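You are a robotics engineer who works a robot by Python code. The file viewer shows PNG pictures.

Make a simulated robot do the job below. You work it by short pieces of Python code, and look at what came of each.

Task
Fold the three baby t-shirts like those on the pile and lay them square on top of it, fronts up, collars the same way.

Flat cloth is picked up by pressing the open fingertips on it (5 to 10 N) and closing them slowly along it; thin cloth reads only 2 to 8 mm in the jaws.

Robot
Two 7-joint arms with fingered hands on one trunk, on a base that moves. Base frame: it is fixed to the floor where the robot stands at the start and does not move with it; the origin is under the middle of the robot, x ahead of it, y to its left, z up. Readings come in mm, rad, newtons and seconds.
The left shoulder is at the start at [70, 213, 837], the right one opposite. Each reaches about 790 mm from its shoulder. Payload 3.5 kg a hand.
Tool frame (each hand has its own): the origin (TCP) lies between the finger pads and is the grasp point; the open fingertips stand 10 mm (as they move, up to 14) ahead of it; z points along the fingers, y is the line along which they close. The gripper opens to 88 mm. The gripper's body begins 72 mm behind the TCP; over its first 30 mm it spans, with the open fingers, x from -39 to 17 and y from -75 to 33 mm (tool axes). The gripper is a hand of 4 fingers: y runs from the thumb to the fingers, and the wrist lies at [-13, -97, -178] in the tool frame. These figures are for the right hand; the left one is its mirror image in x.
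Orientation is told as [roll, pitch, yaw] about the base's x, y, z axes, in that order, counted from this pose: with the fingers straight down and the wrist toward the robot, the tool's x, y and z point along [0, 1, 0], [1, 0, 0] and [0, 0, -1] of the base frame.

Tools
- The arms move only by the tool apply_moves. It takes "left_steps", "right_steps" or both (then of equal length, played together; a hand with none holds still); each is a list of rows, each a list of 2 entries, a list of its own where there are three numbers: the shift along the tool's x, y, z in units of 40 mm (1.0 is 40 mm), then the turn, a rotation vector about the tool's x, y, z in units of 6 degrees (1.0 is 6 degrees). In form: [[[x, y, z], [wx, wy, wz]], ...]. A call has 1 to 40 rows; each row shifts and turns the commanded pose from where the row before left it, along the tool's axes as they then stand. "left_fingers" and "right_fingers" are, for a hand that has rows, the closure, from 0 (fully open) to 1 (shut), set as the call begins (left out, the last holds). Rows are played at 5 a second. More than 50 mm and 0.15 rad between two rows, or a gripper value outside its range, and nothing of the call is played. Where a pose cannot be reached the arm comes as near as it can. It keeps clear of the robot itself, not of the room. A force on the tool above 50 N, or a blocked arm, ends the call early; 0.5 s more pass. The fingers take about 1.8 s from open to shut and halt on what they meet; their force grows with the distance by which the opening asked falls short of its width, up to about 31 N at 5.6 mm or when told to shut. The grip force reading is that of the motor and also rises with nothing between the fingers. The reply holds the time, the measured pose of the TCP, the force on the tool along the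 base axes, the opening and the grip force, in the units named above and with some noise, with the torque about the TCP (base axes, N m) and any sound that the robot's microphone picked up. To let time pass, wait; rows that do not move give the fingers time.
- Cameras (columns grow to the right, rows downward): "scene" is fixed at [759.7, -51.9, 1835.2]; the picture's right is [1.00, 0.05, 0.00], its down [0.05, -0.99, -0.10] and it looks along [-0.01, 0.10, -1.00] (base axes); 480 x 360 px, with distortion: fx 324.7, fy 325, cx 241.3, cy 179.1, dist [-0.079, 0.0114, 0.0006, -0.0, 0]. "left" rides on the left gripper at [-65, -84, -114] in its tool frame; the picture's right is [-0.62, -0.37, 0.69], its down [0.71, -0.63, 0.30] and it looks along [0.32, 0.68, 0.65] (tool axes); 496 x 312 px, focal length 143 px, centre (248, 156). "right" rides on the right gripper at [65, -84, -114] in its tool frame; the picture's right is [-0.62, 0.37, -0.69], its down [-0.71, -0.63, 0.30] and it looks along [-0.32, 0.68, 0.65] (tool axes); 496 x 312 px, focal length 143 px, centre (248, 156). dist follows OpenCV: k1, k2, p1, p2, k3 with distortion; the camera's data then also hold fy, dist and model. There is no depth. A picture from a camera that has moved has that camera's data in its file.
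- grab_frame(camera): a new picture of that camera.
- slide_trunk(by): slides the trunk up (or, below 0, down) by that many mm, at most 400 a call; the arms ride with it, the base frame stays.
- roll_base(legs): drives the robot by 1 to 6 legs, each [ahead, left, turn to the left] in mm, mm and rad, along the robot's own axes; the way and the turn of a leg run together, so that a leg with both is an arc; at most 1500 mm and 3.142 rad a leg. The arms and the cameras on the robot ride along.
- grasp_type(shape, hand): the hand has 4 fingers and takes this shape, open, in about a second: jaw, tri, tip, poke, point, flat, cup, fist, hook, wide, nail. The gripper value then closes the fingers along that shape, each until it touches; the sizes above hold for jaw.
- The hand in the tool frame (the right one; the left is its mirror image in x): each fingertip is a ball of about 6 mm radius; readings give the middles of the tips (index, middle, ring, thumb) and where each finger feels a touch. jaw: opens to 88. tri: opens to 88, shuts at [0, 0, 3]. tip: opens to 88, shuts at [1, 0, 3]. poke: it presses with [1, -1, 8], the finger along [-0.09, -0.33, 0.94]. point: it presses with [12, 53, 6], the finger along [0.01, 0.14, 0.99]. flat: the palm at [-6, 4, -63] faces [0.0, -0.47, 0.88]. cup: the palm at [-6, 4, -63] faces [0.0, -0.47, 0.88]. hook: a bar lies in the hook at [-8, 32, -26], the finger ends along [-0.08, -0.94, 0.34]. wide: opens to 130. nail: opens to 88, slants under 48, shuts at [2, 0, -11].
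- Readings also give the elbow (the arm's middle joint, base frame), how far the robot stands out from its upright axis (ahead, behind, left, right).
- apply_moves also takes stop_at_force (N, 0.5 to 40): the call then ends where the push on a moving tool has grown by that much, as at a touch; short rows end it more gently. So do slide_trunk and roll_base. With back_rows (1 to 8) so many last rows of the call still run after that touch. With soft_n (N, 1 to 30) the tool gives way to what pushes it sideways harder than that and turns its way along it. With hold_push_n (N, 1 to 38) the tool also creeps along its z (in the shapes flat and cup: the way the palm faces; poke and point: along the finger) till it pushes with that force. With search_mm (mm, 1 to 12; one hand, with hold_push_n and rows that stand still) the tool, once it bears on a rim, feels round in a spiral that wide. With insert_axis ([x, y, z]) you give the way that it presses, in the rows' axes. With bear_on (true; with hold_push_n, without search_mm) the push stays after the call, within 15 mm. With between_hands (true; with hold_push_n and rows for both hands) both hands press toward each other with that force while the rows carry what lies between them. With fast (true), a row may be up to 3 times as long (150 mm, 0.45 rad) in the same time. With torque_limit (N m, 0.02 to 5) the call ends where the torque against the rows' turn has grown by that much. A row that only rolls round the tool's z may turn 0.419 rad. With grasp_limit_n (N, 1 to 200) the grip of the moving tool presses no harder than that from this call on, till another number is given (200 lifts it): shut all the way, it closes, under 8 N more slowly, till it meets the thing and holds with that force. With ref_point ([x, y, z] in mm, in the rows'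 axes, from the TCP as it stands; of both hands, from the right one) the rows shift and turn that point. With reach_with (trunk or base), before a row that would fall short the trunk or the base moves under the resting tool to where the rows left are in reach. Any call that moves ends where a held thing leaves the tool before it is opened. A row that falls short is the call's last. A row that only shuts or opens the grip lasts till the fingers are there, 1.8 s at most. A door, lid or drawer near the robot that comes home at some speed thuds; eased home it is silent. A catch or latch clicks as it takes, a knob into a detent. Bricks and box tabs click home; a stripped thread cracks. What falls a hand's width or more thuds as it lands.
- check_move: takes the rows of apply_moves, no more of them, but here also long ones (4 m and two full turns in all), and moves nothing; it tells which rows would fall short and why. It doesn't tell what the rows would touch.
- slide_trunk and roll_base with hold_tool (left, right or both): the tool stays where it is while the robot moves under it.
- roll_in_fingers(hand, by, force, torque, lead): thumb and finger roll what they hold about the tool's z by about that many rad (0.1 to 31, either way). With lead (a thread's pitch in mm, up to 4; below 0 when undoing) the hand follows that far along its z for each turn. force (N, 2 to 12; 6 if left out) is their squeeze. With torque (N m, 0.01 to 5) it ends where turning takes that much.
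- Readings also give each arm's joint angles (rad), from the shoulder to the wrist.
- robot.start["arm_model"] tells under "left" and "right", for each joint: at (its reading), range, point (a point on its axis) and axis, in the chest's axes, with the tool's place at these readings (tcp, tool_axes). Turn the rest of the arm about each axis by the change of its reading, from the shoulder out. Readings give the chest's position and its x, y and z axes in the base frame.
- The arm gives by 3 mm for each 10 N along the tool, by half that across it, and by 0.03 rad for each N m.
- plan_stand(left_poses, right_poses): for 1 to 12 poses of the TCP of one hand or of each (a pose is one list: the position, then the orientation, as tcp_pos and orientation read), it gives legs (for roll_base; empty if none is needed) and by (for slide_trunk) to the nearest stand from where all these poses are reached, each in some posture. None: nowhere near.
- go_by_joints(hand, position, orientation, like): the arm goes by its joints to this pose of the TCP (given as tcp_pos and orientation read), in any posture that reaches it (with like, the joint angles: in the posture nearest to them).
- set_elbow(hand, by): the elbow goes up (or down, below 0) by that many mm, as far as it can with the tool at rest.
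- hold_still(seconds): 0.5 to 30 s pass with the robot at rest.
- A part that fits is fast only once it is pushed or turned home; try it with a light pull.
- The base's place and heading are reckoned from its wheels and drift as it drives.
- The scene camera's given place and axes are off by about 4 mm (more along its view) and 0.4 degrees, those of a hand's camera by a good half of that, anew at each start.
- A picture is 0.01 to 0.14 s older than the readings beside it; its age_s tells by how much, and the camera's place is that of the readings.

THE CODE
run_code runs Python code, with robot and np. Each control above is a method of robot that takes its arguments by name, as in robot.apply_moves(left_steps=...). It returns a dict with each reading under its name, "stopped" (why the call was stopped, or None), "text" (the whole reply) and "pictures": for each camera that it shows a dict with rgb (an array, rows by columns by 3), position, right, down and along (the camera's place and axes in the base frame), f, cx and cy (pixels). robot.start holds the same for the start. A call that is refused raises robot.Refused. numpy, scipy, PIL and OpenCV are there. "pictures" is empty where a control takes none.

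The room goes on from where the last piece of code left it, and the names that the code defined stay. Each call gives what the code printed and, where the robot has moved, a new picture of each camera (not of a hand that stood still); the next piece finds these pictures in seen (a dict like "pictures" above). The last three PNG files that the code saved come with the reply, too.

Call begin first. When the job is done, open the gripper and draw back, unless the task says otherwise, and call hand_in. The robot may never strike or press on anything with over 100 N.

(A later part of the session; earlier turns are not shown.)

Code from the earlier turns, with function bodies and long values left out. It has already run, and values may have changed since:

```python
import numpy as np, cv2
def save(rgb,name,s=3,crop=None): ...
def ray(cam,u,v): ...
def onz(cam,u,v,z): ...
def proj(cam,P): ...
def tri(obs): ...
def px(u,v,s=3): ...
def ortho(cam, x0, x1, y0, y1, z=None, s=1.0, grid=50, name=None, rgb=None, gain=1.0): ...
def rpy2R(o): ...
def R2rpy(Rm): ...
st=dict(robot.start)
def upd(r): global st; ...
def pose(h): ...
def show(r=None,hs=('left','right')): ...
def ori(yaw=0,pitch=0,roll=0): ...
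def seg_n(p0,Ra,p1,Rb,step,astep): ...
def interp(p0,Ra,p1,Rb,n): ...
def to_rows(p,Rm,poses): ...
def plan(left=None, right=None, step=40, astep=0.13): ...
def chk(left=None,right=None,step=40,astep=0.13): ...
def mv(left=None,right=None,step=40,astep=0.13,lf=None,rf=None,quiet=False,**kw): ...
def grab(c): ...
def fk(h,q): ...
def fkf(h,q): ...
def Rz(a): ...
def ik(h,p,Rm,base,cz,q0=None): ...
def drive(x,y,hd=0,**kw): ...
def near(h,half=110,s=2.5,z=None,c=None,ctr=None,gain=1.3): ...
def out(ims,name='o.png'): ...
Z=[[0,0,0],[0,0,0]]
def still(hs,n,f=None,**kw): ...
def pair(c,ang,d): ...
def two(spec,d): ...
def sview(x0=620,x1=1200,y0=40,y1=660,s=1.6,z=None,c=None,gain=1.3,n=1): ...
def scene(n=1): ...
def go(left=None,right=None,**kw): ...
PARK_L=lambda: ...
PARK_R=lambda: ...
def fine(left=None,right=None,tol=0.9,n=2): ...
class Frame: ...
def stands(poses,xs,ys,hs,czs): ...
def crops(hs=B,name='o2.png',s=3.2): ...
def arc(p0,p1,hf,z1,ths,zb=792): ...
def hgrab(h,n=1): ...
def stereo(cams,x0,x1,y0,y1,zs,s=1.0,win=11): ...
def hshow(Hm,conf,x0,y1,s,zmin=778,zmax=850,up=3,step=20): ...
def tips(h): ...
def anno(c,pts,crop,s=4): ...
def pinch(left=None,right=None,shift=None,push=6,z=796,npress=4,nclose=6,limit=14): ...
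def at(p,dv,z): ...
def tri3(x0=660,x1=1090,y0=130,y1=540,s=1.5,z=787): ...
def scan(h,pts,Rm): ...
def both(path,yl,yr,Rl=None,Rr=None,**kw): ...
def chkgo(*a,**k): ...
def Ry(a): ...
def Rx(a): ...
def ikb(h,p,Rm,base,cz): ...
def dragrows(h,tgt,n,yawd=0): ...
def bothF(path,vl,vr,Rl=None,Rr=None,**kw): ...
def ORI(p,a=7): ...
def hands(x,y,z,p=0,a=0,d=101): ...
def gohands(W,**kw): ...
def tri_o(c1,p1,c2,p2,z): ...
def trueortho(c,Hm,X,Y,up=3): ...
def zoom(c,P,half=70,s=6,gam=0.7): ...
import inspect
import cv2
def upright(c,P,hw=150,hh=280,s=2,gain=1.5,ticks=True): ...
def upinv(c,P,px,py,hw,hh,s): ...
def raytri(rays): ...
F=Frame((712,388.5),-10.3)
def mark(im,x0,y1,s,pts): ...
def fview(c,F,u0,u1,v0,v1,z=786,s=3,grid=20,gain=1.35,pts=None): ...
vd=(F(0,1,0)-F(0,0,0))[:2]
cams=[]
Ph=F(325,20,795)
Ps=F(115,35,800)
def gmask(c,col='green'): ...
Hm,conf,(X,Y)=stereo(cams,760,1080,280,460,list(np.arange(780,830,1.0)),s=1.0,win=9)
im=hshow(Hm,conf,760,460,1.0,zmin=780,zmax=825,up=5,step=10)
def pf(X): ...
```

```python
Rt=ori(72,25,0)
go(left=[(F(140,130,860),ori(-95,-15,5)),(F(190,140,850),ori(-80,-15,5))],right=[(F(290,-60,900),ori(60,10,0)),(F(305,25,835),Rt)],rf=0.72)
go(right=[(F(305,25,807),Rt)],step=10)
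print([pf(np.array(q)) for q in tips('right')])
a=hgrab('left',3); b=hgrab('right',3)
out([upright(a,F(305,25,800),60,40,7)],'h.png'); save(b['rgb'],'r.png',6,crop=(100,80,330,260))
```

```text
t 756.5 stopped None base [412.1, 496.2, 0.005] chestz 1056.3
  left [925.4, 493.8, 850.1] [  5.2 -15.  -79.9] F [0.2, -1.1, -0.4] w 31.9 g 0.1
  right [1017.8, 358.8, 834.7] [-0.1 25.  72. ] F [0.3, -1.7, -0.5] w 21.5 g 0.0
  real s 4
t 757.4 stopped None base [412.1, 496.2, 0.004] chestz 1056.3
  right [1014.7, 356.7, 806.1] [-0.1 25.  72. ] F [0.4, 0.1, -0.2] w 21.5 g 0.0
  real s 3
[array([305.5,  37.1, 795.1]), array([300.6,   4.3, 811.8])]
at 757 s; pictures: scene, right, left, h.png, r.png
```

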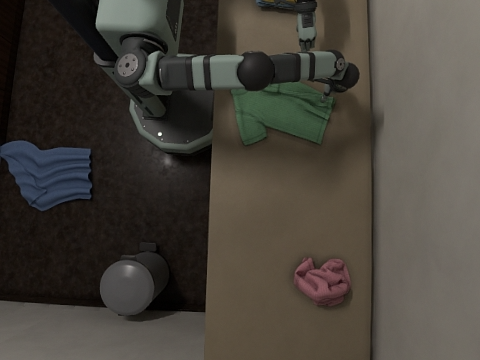

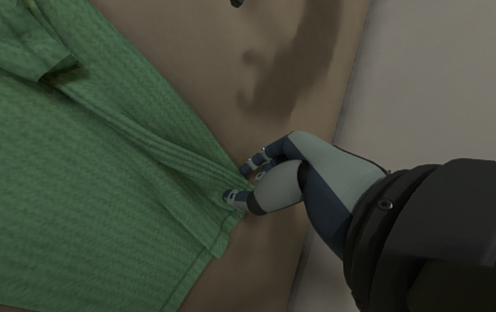

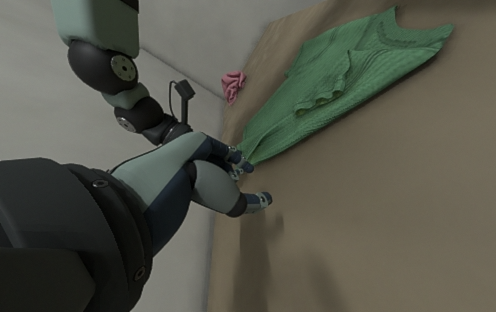

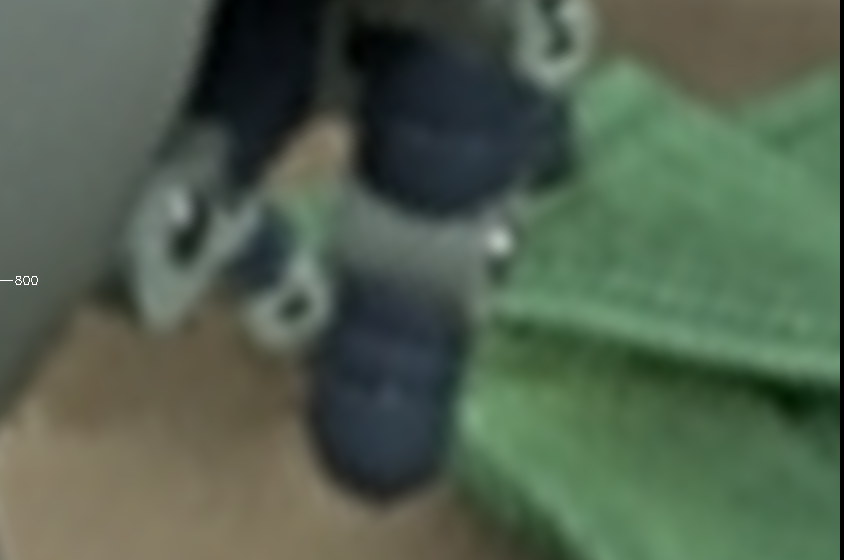

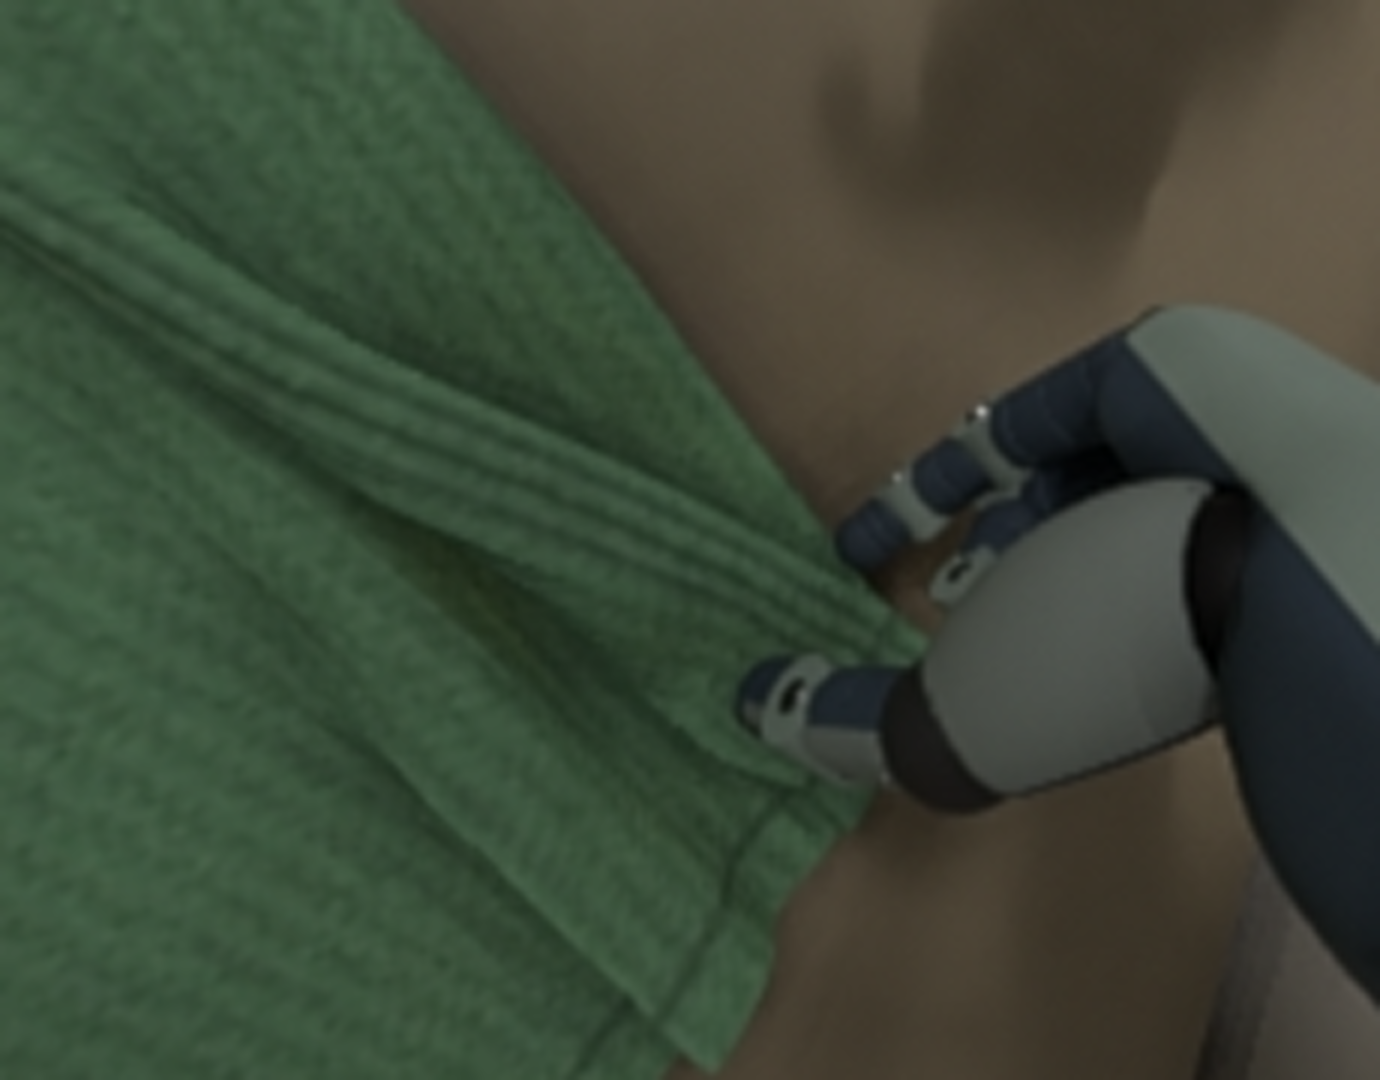

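```python
def closemv(h,d,n=3,rows=7,limit=14):
    dt=pose(h)[1].T@np.array(d,float)/40/n
    upd(robot.apply_moves(**{h+'_steps':[[[float(x) for x in dt],[0,0,0]]]*n+[Z]*(rows-n),h+'_fingers':1.0},grasp_limit_n=limit)); show(hs=(h,)); print(st[h+'_fingertips'][::3])
closemv('right',np.r_[-2*vd,-2])
go(left=[(F(250,120,850),ori(-70,-15,5))],right=[(F(305,35,822),ori(72,15,0))],step=12)
a=hgrab('left',3); b=hgrab('right',3)
out([upright(a,F(305,35,805),60,40,7)],'h.png'); save(b['rgb'],'r.png',6,crop=(100,80,330,260))
```

```text
t 759.9 stopped None base [412.1, 496.2, 0.004] chestz 1056.3
  right [1017.1, 355.2, 803.3] [-0.1 25.  72. ] F [0.3, 0.6, 0.5] w 0.1 g 14.0
[[1.7, -1.1, 1.5], [-4.0, 0.5, 1.8]]
t 761.7 stopped None base [412.1, 496.2, 0.005] chestz 1056.3
  left [978.9, 461.2, 848.2] [  4.8 -14.7 -70.1] F [0.6, -0.3, 0.4] w 31.9 g 0.0
  right [1017.1, 369.4, 822.7] [-0.1 15.1 71.8] F [0.0, 0.3, -0.1] w 0.1 g 13.9
  real s 7
at 762 s; pictures: scene, right, left, h.png, r.png
```

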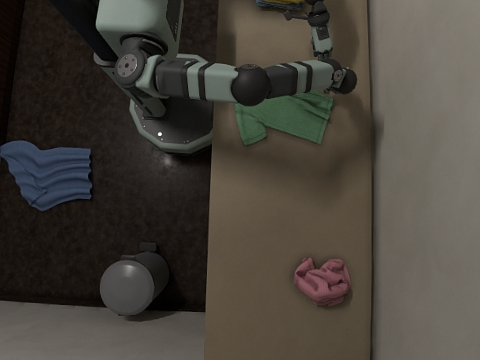

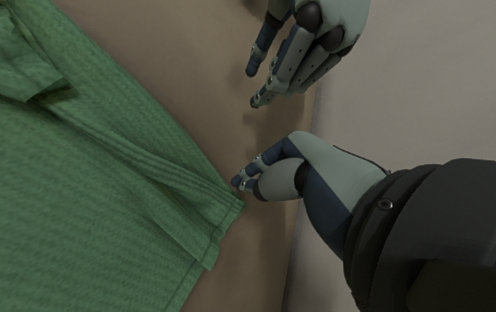

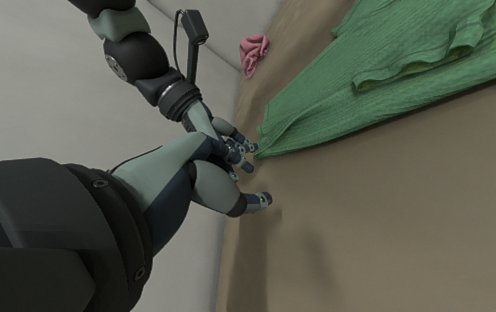

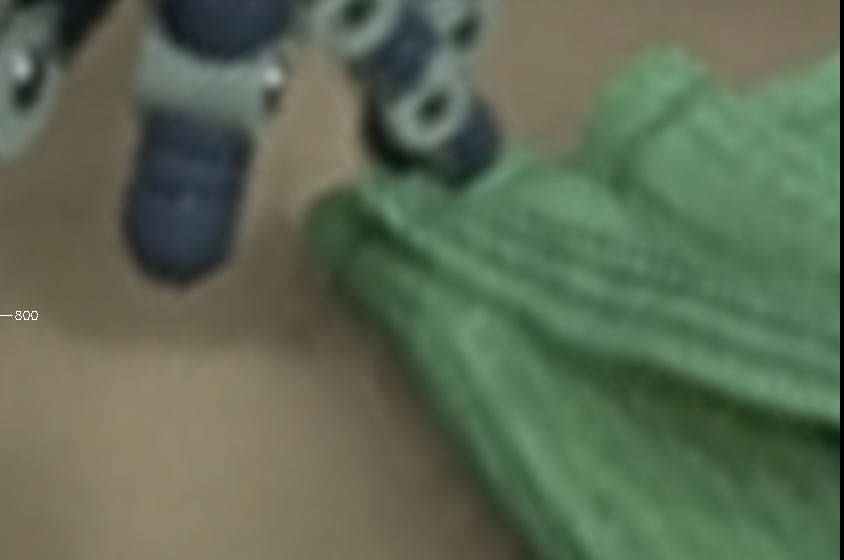

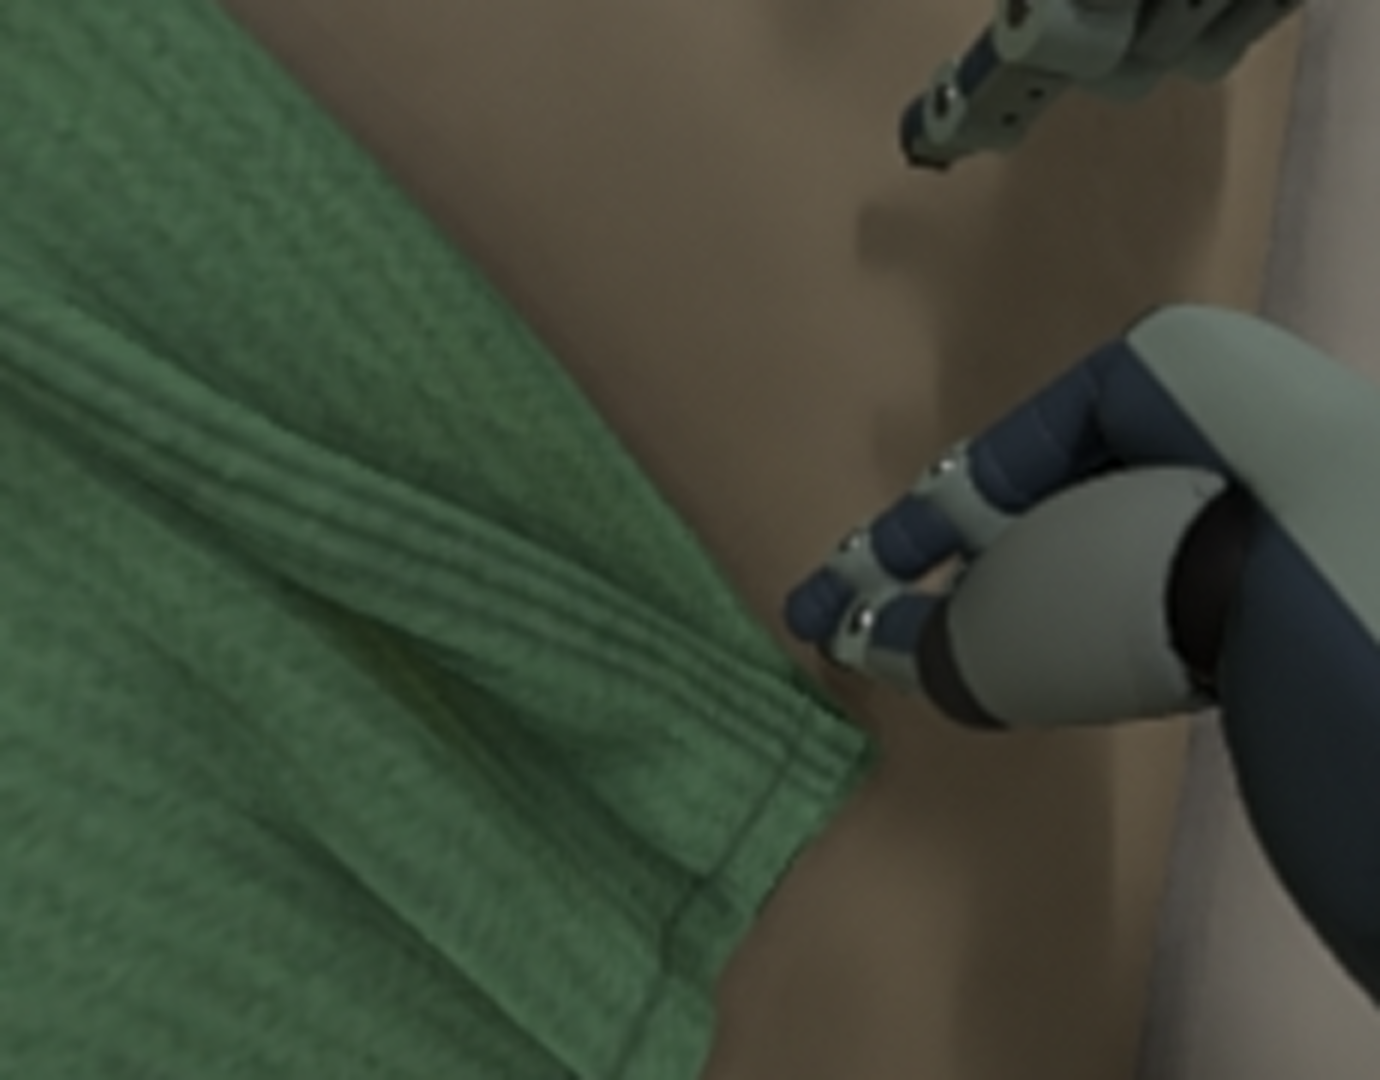

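```python
Rt=ori(72,12,0)
still(('right',),6,f=0.68)
go(right=[(F(315,17,820),Rt),(F(315,17,799),Rt)],step=10)
print([pf(np.array(q)) for q in tips('right')])
closemv('right',np.r_[-2*vd,-3])
go(right=[(F(315,28,818),ori(72,12,0))],step=12)
a=hgrab('left',3); b=hgrab('right',3)
out([upright(a,F(305,35,805),60,40,7)],'h.png'); save(b['rgb'],'r.png',6,crop=(100,80,330,260))
```

```text
t 765.7 stopped None base [412.1, 496.2, 0.004] chestz 1056.3
  right [1025.1, 347.4, 798.5] [ 0.2 12.2 72.1] F [0.5, 0.0, -0.6] w 27.0 g 0.0
  real s 5
[array([317.8,  34.6, 790.5]), array([312.5,  -5.4, 801.1])]
t 767.5 stopped None base [412.1, 496.2, 0.004] chestz 1056.3
  right [1024.9, 346.8, 796.4] [ 0.2 12.2 72.1] F [0.6, -0.5, 2.4] w 0.2 g 14.2
[[1.2, 4.6, 4.0], [-1.1, -8.1, 3.3]]
t 768.6 stopped None base [412.1, 496.2, 0.004] chestz 1056.3
  right [1026.0, 360.6, 817.7] [ 0.1 11.5 71.6] F [0.2, 0.4, 0.1] w 0.2 g 14.1
  real s 11
at 769 s; pictures: scene, right, h.png, r.png
```

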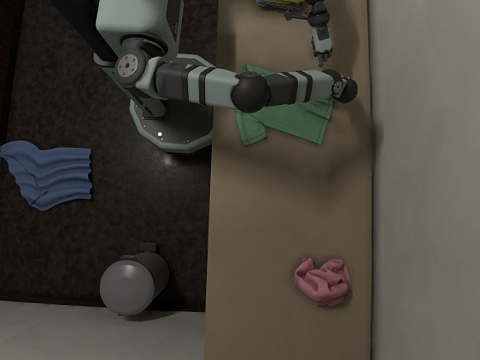

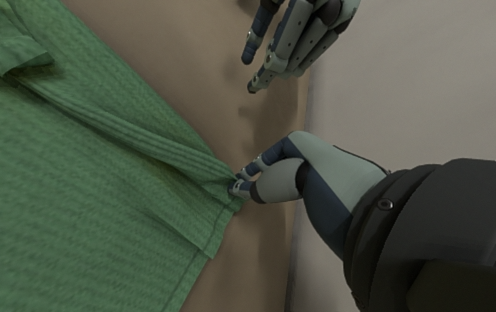

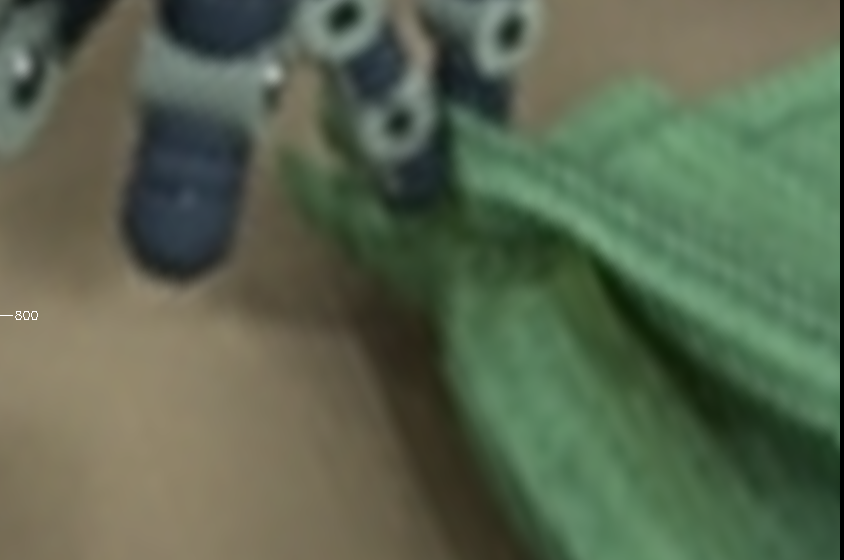

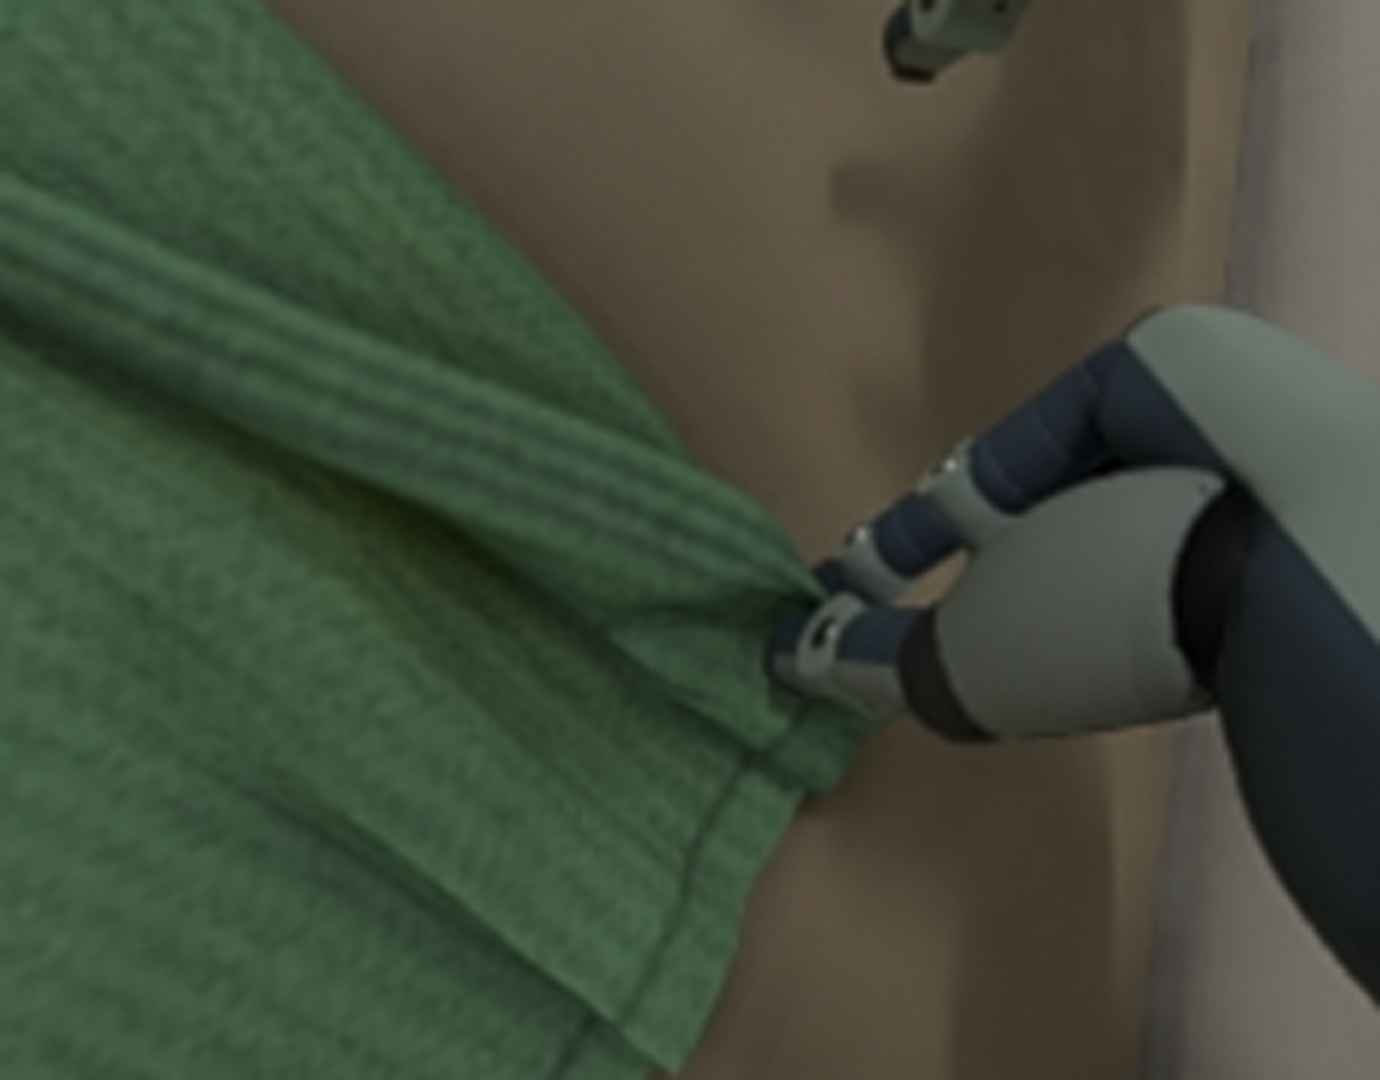

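```python
go(left=[(F(200,150,860),ori(-75,-15,5)),(F(170,160,860),ori(-75,-15,5))],right=[(F(318,50,815),ori(74,12,0)),(F(320,75,808),ori(76,12,0))],step=10)
a=hgrab('left',3); b=hgrab('right',3)
save(a['rgb'],'l.png',5,crop=(180,0,496,260)); save(b['rgb'],'r.png',4,crop=(0,0,330,312))
```

```text
t 772.0 stopped None base [412.1, 496.2, 0.005] chestz 1056.3
  left [907.1, 516.3, 860.4] [  5.  -15.6 -75.1] F [-0.5, -0.3, -0.9] w 31.9 g 0.1
  right [1040.3, 404.0, 808.7] [ 0.1 12.3 76.2] F [-0.9, -0.2, -0.5] w 0.2 g 14.2
  real s 18
at 772 s; pictures: scene, right, left, l.png, r.png
```

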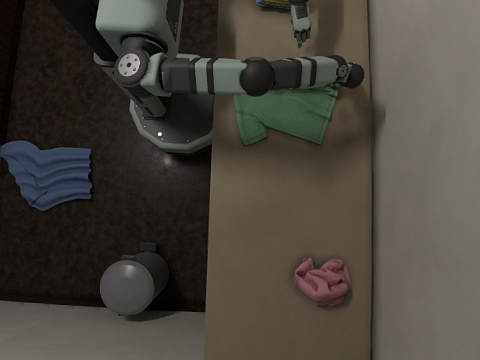

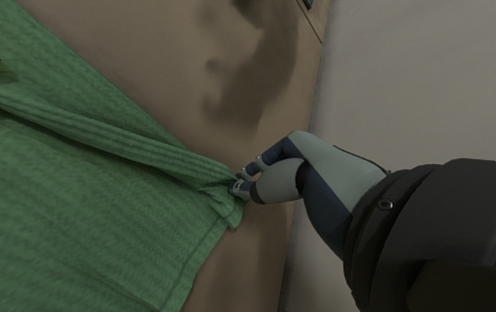

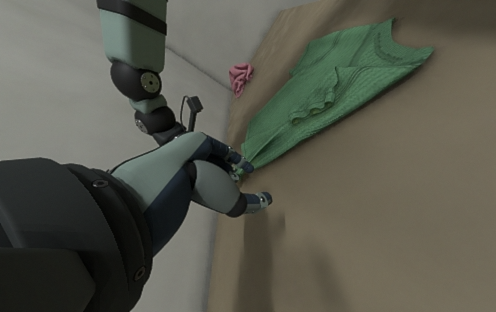

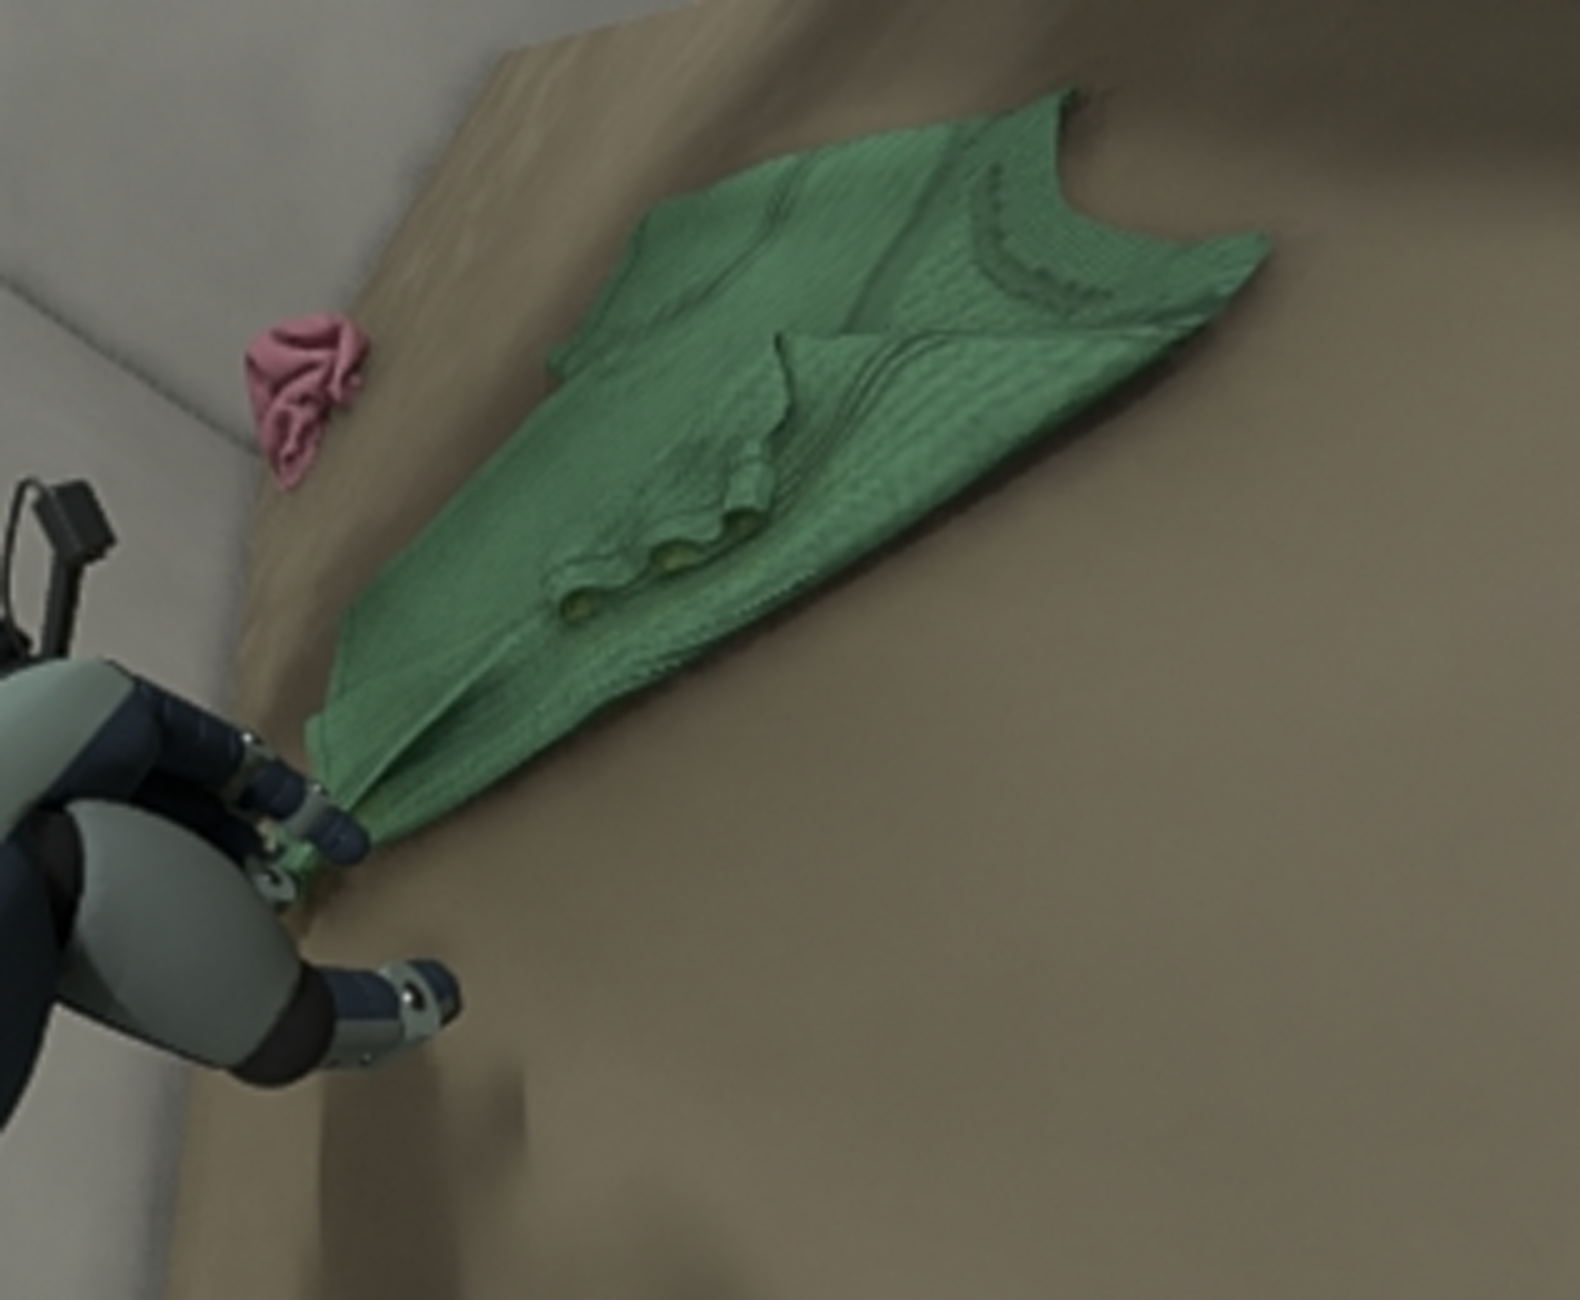

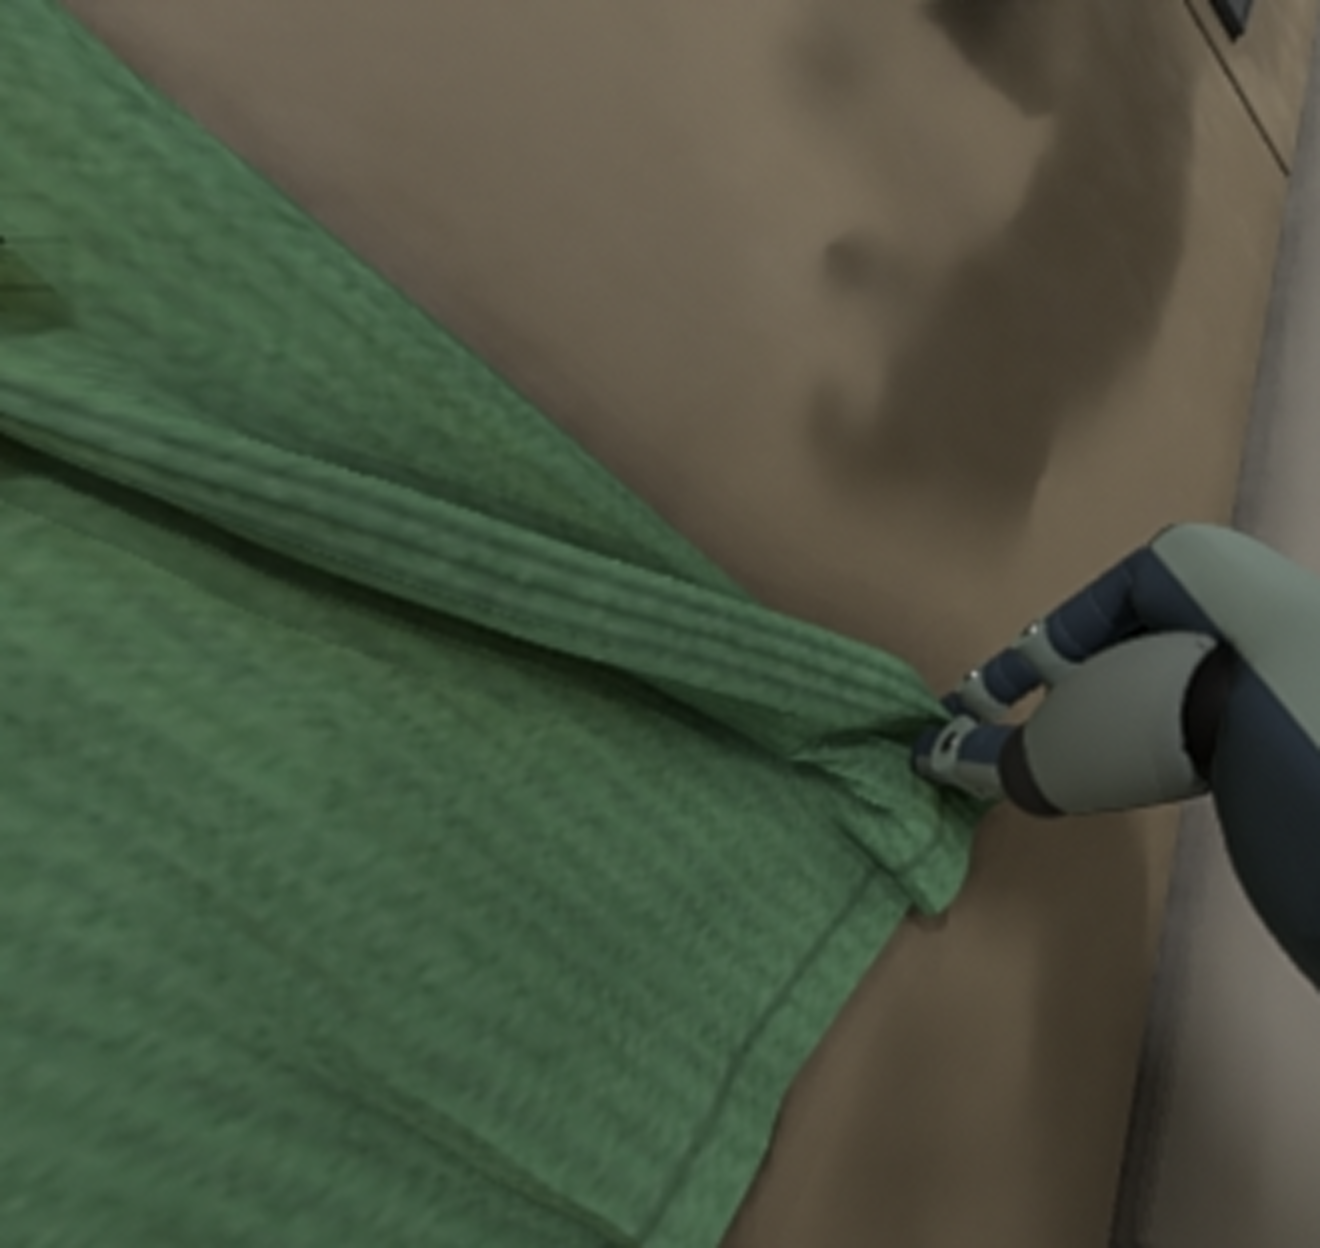

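```python
go(left=[(F(230,175,850),ori(-65,-15,5))],right=[(F(321,105,810),ori(76,12,0))],step=10)
a=hgrab('left',3); b=hgrab('right',3); c=scene(2)
out([upright(a,F(315,90,800),70,40,7),fview(c,F,-20,370,-230,130,s=1.8,z=788)],'h.png'); save(b['rgb'],'r.png',4,crop=(0,0,330,312))
```

```text
t 773.8 stopped None base [412.1, 496.2, 0.004] chestz 1056.3
  left [970.1, 518.3, 850.6] [  4.9 -14.5 -65. ] F [0.5, -0.3, -0.3] w 31.9 g 0.0
  right [1046.7, 436.7, 807.4] [ 0.1 12.3 76.2] F [-0.3, 0.2, 0.4] w 0.2 g 13.8
  real s 10
at 774 s; pictures: scene, right, left, h.png, r.png
```

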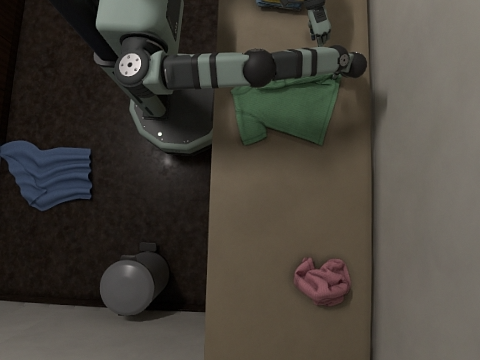

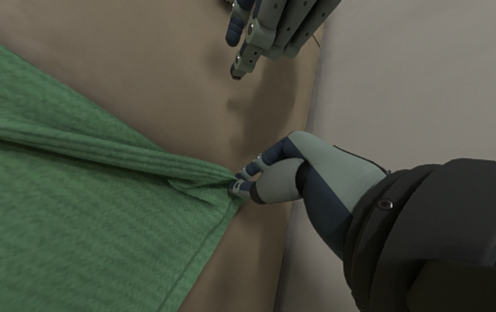

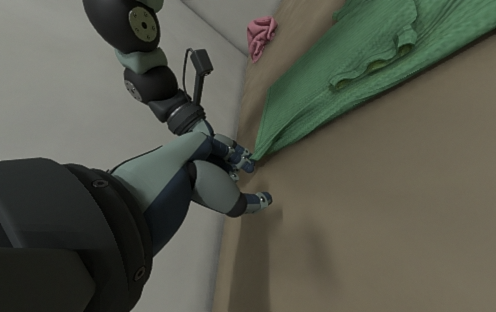

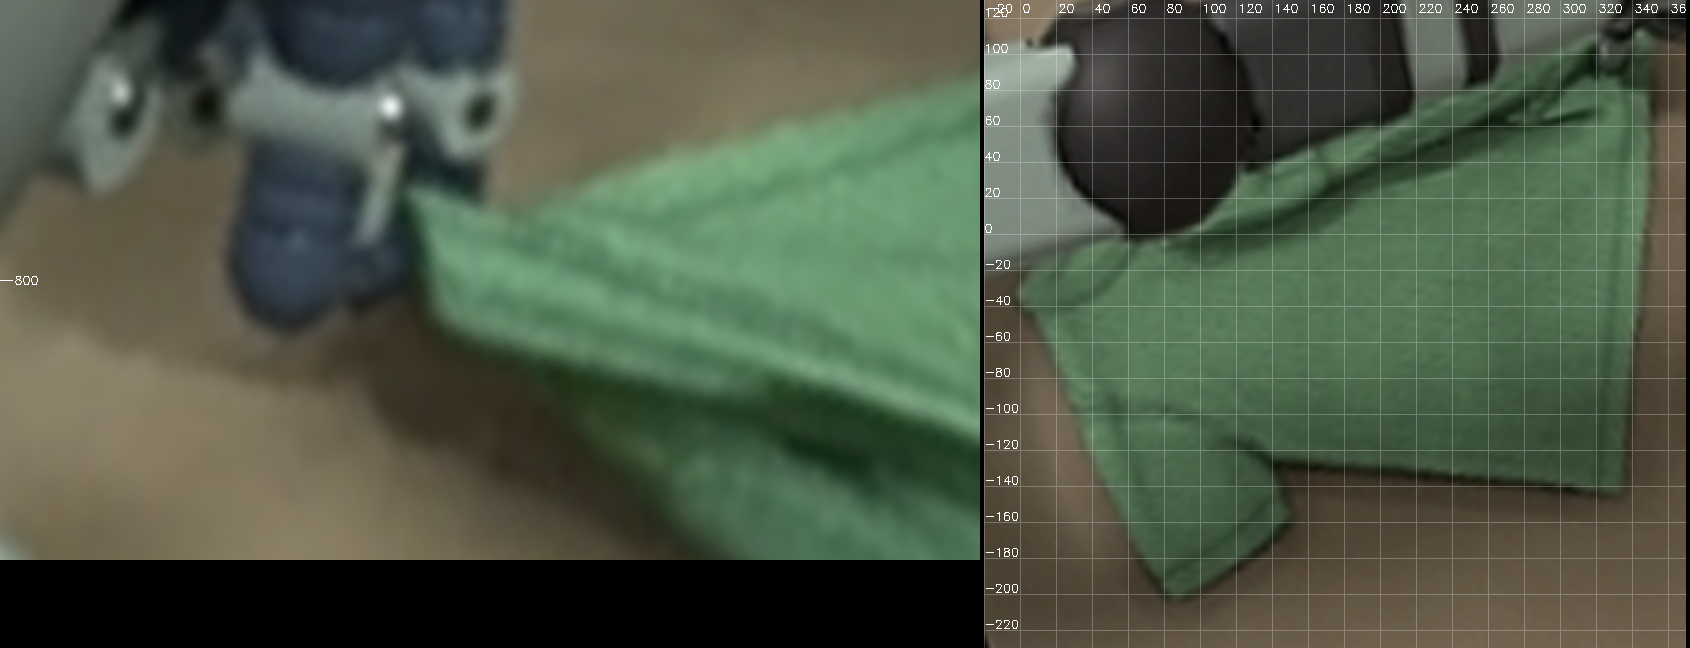

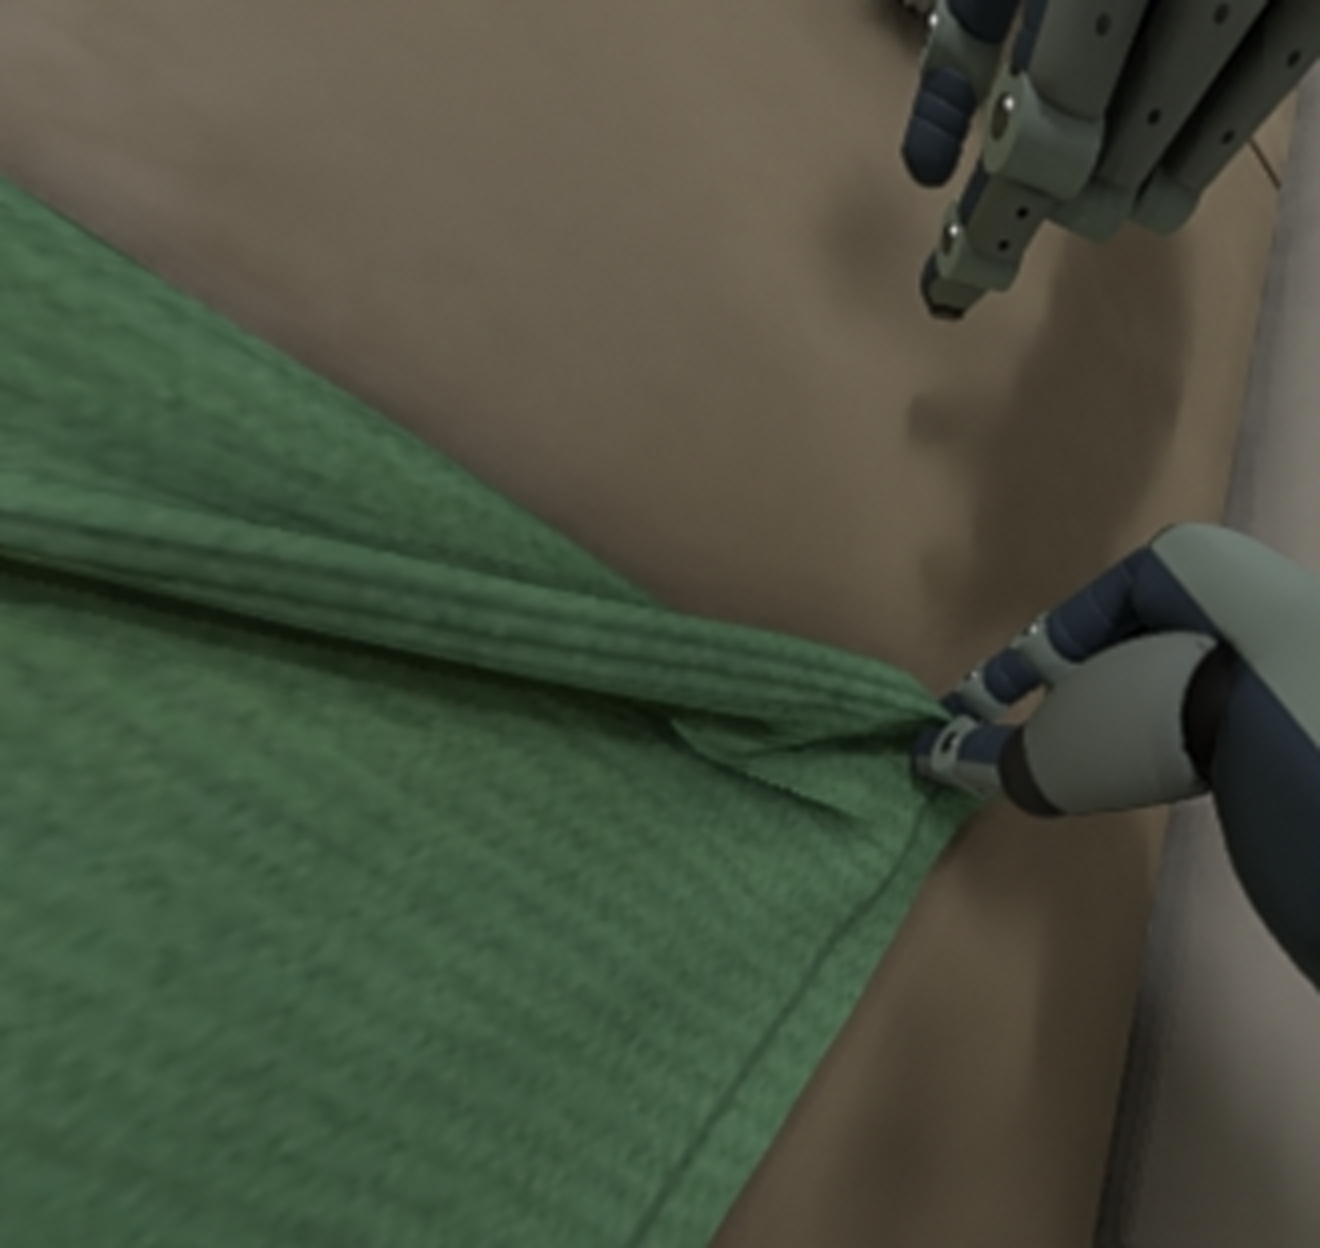

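```python
F1=F
F=Frame(F1(6,12,0)[:2],-15.5); vd=(F(0,1,0)-F(0,0,0))[:2]; ud=(F(1,0,0)-F(0,0,0))[:2]
print(pf(pose('right')[0]))
W=[(F(309,110,822),ori(73,8,0)),(F(312,92,834),ori(72,2,0)),(F(314,71,839),ori(71,-5,0)),(F(315,48,832),ori(71,-12,0)),(F(316,32,815),ori(71,-18,0)),(F(316,25,803),ori(71,-20,0))]
go(right=W,step=12)
a=hgrab('left',3); b=hgrab('right',3); c=scene(2)
out([fview(a,F,-10,360,-140,120,s=2.6,z=790),fview(b,F,-10,360,-140,120,s=2.6,z=790,pts=tips('right'))]); save(b['rgb'],'r.png',4,crop=(0,0,330,312))
```

```text
[304.8 123.4 807.4]
t 777.5 stopped None base [412.1, 496.2, 0.004] chestz 1054.9
  right [1029.1, 337.0, 804.8] [ -0.1 -20.4  70.8] F [-0.2, 1.0, 0.5] w 0.2 g 14.1
  real s 24
at 778 s; pictures: scene, right, o.png, r.png
```

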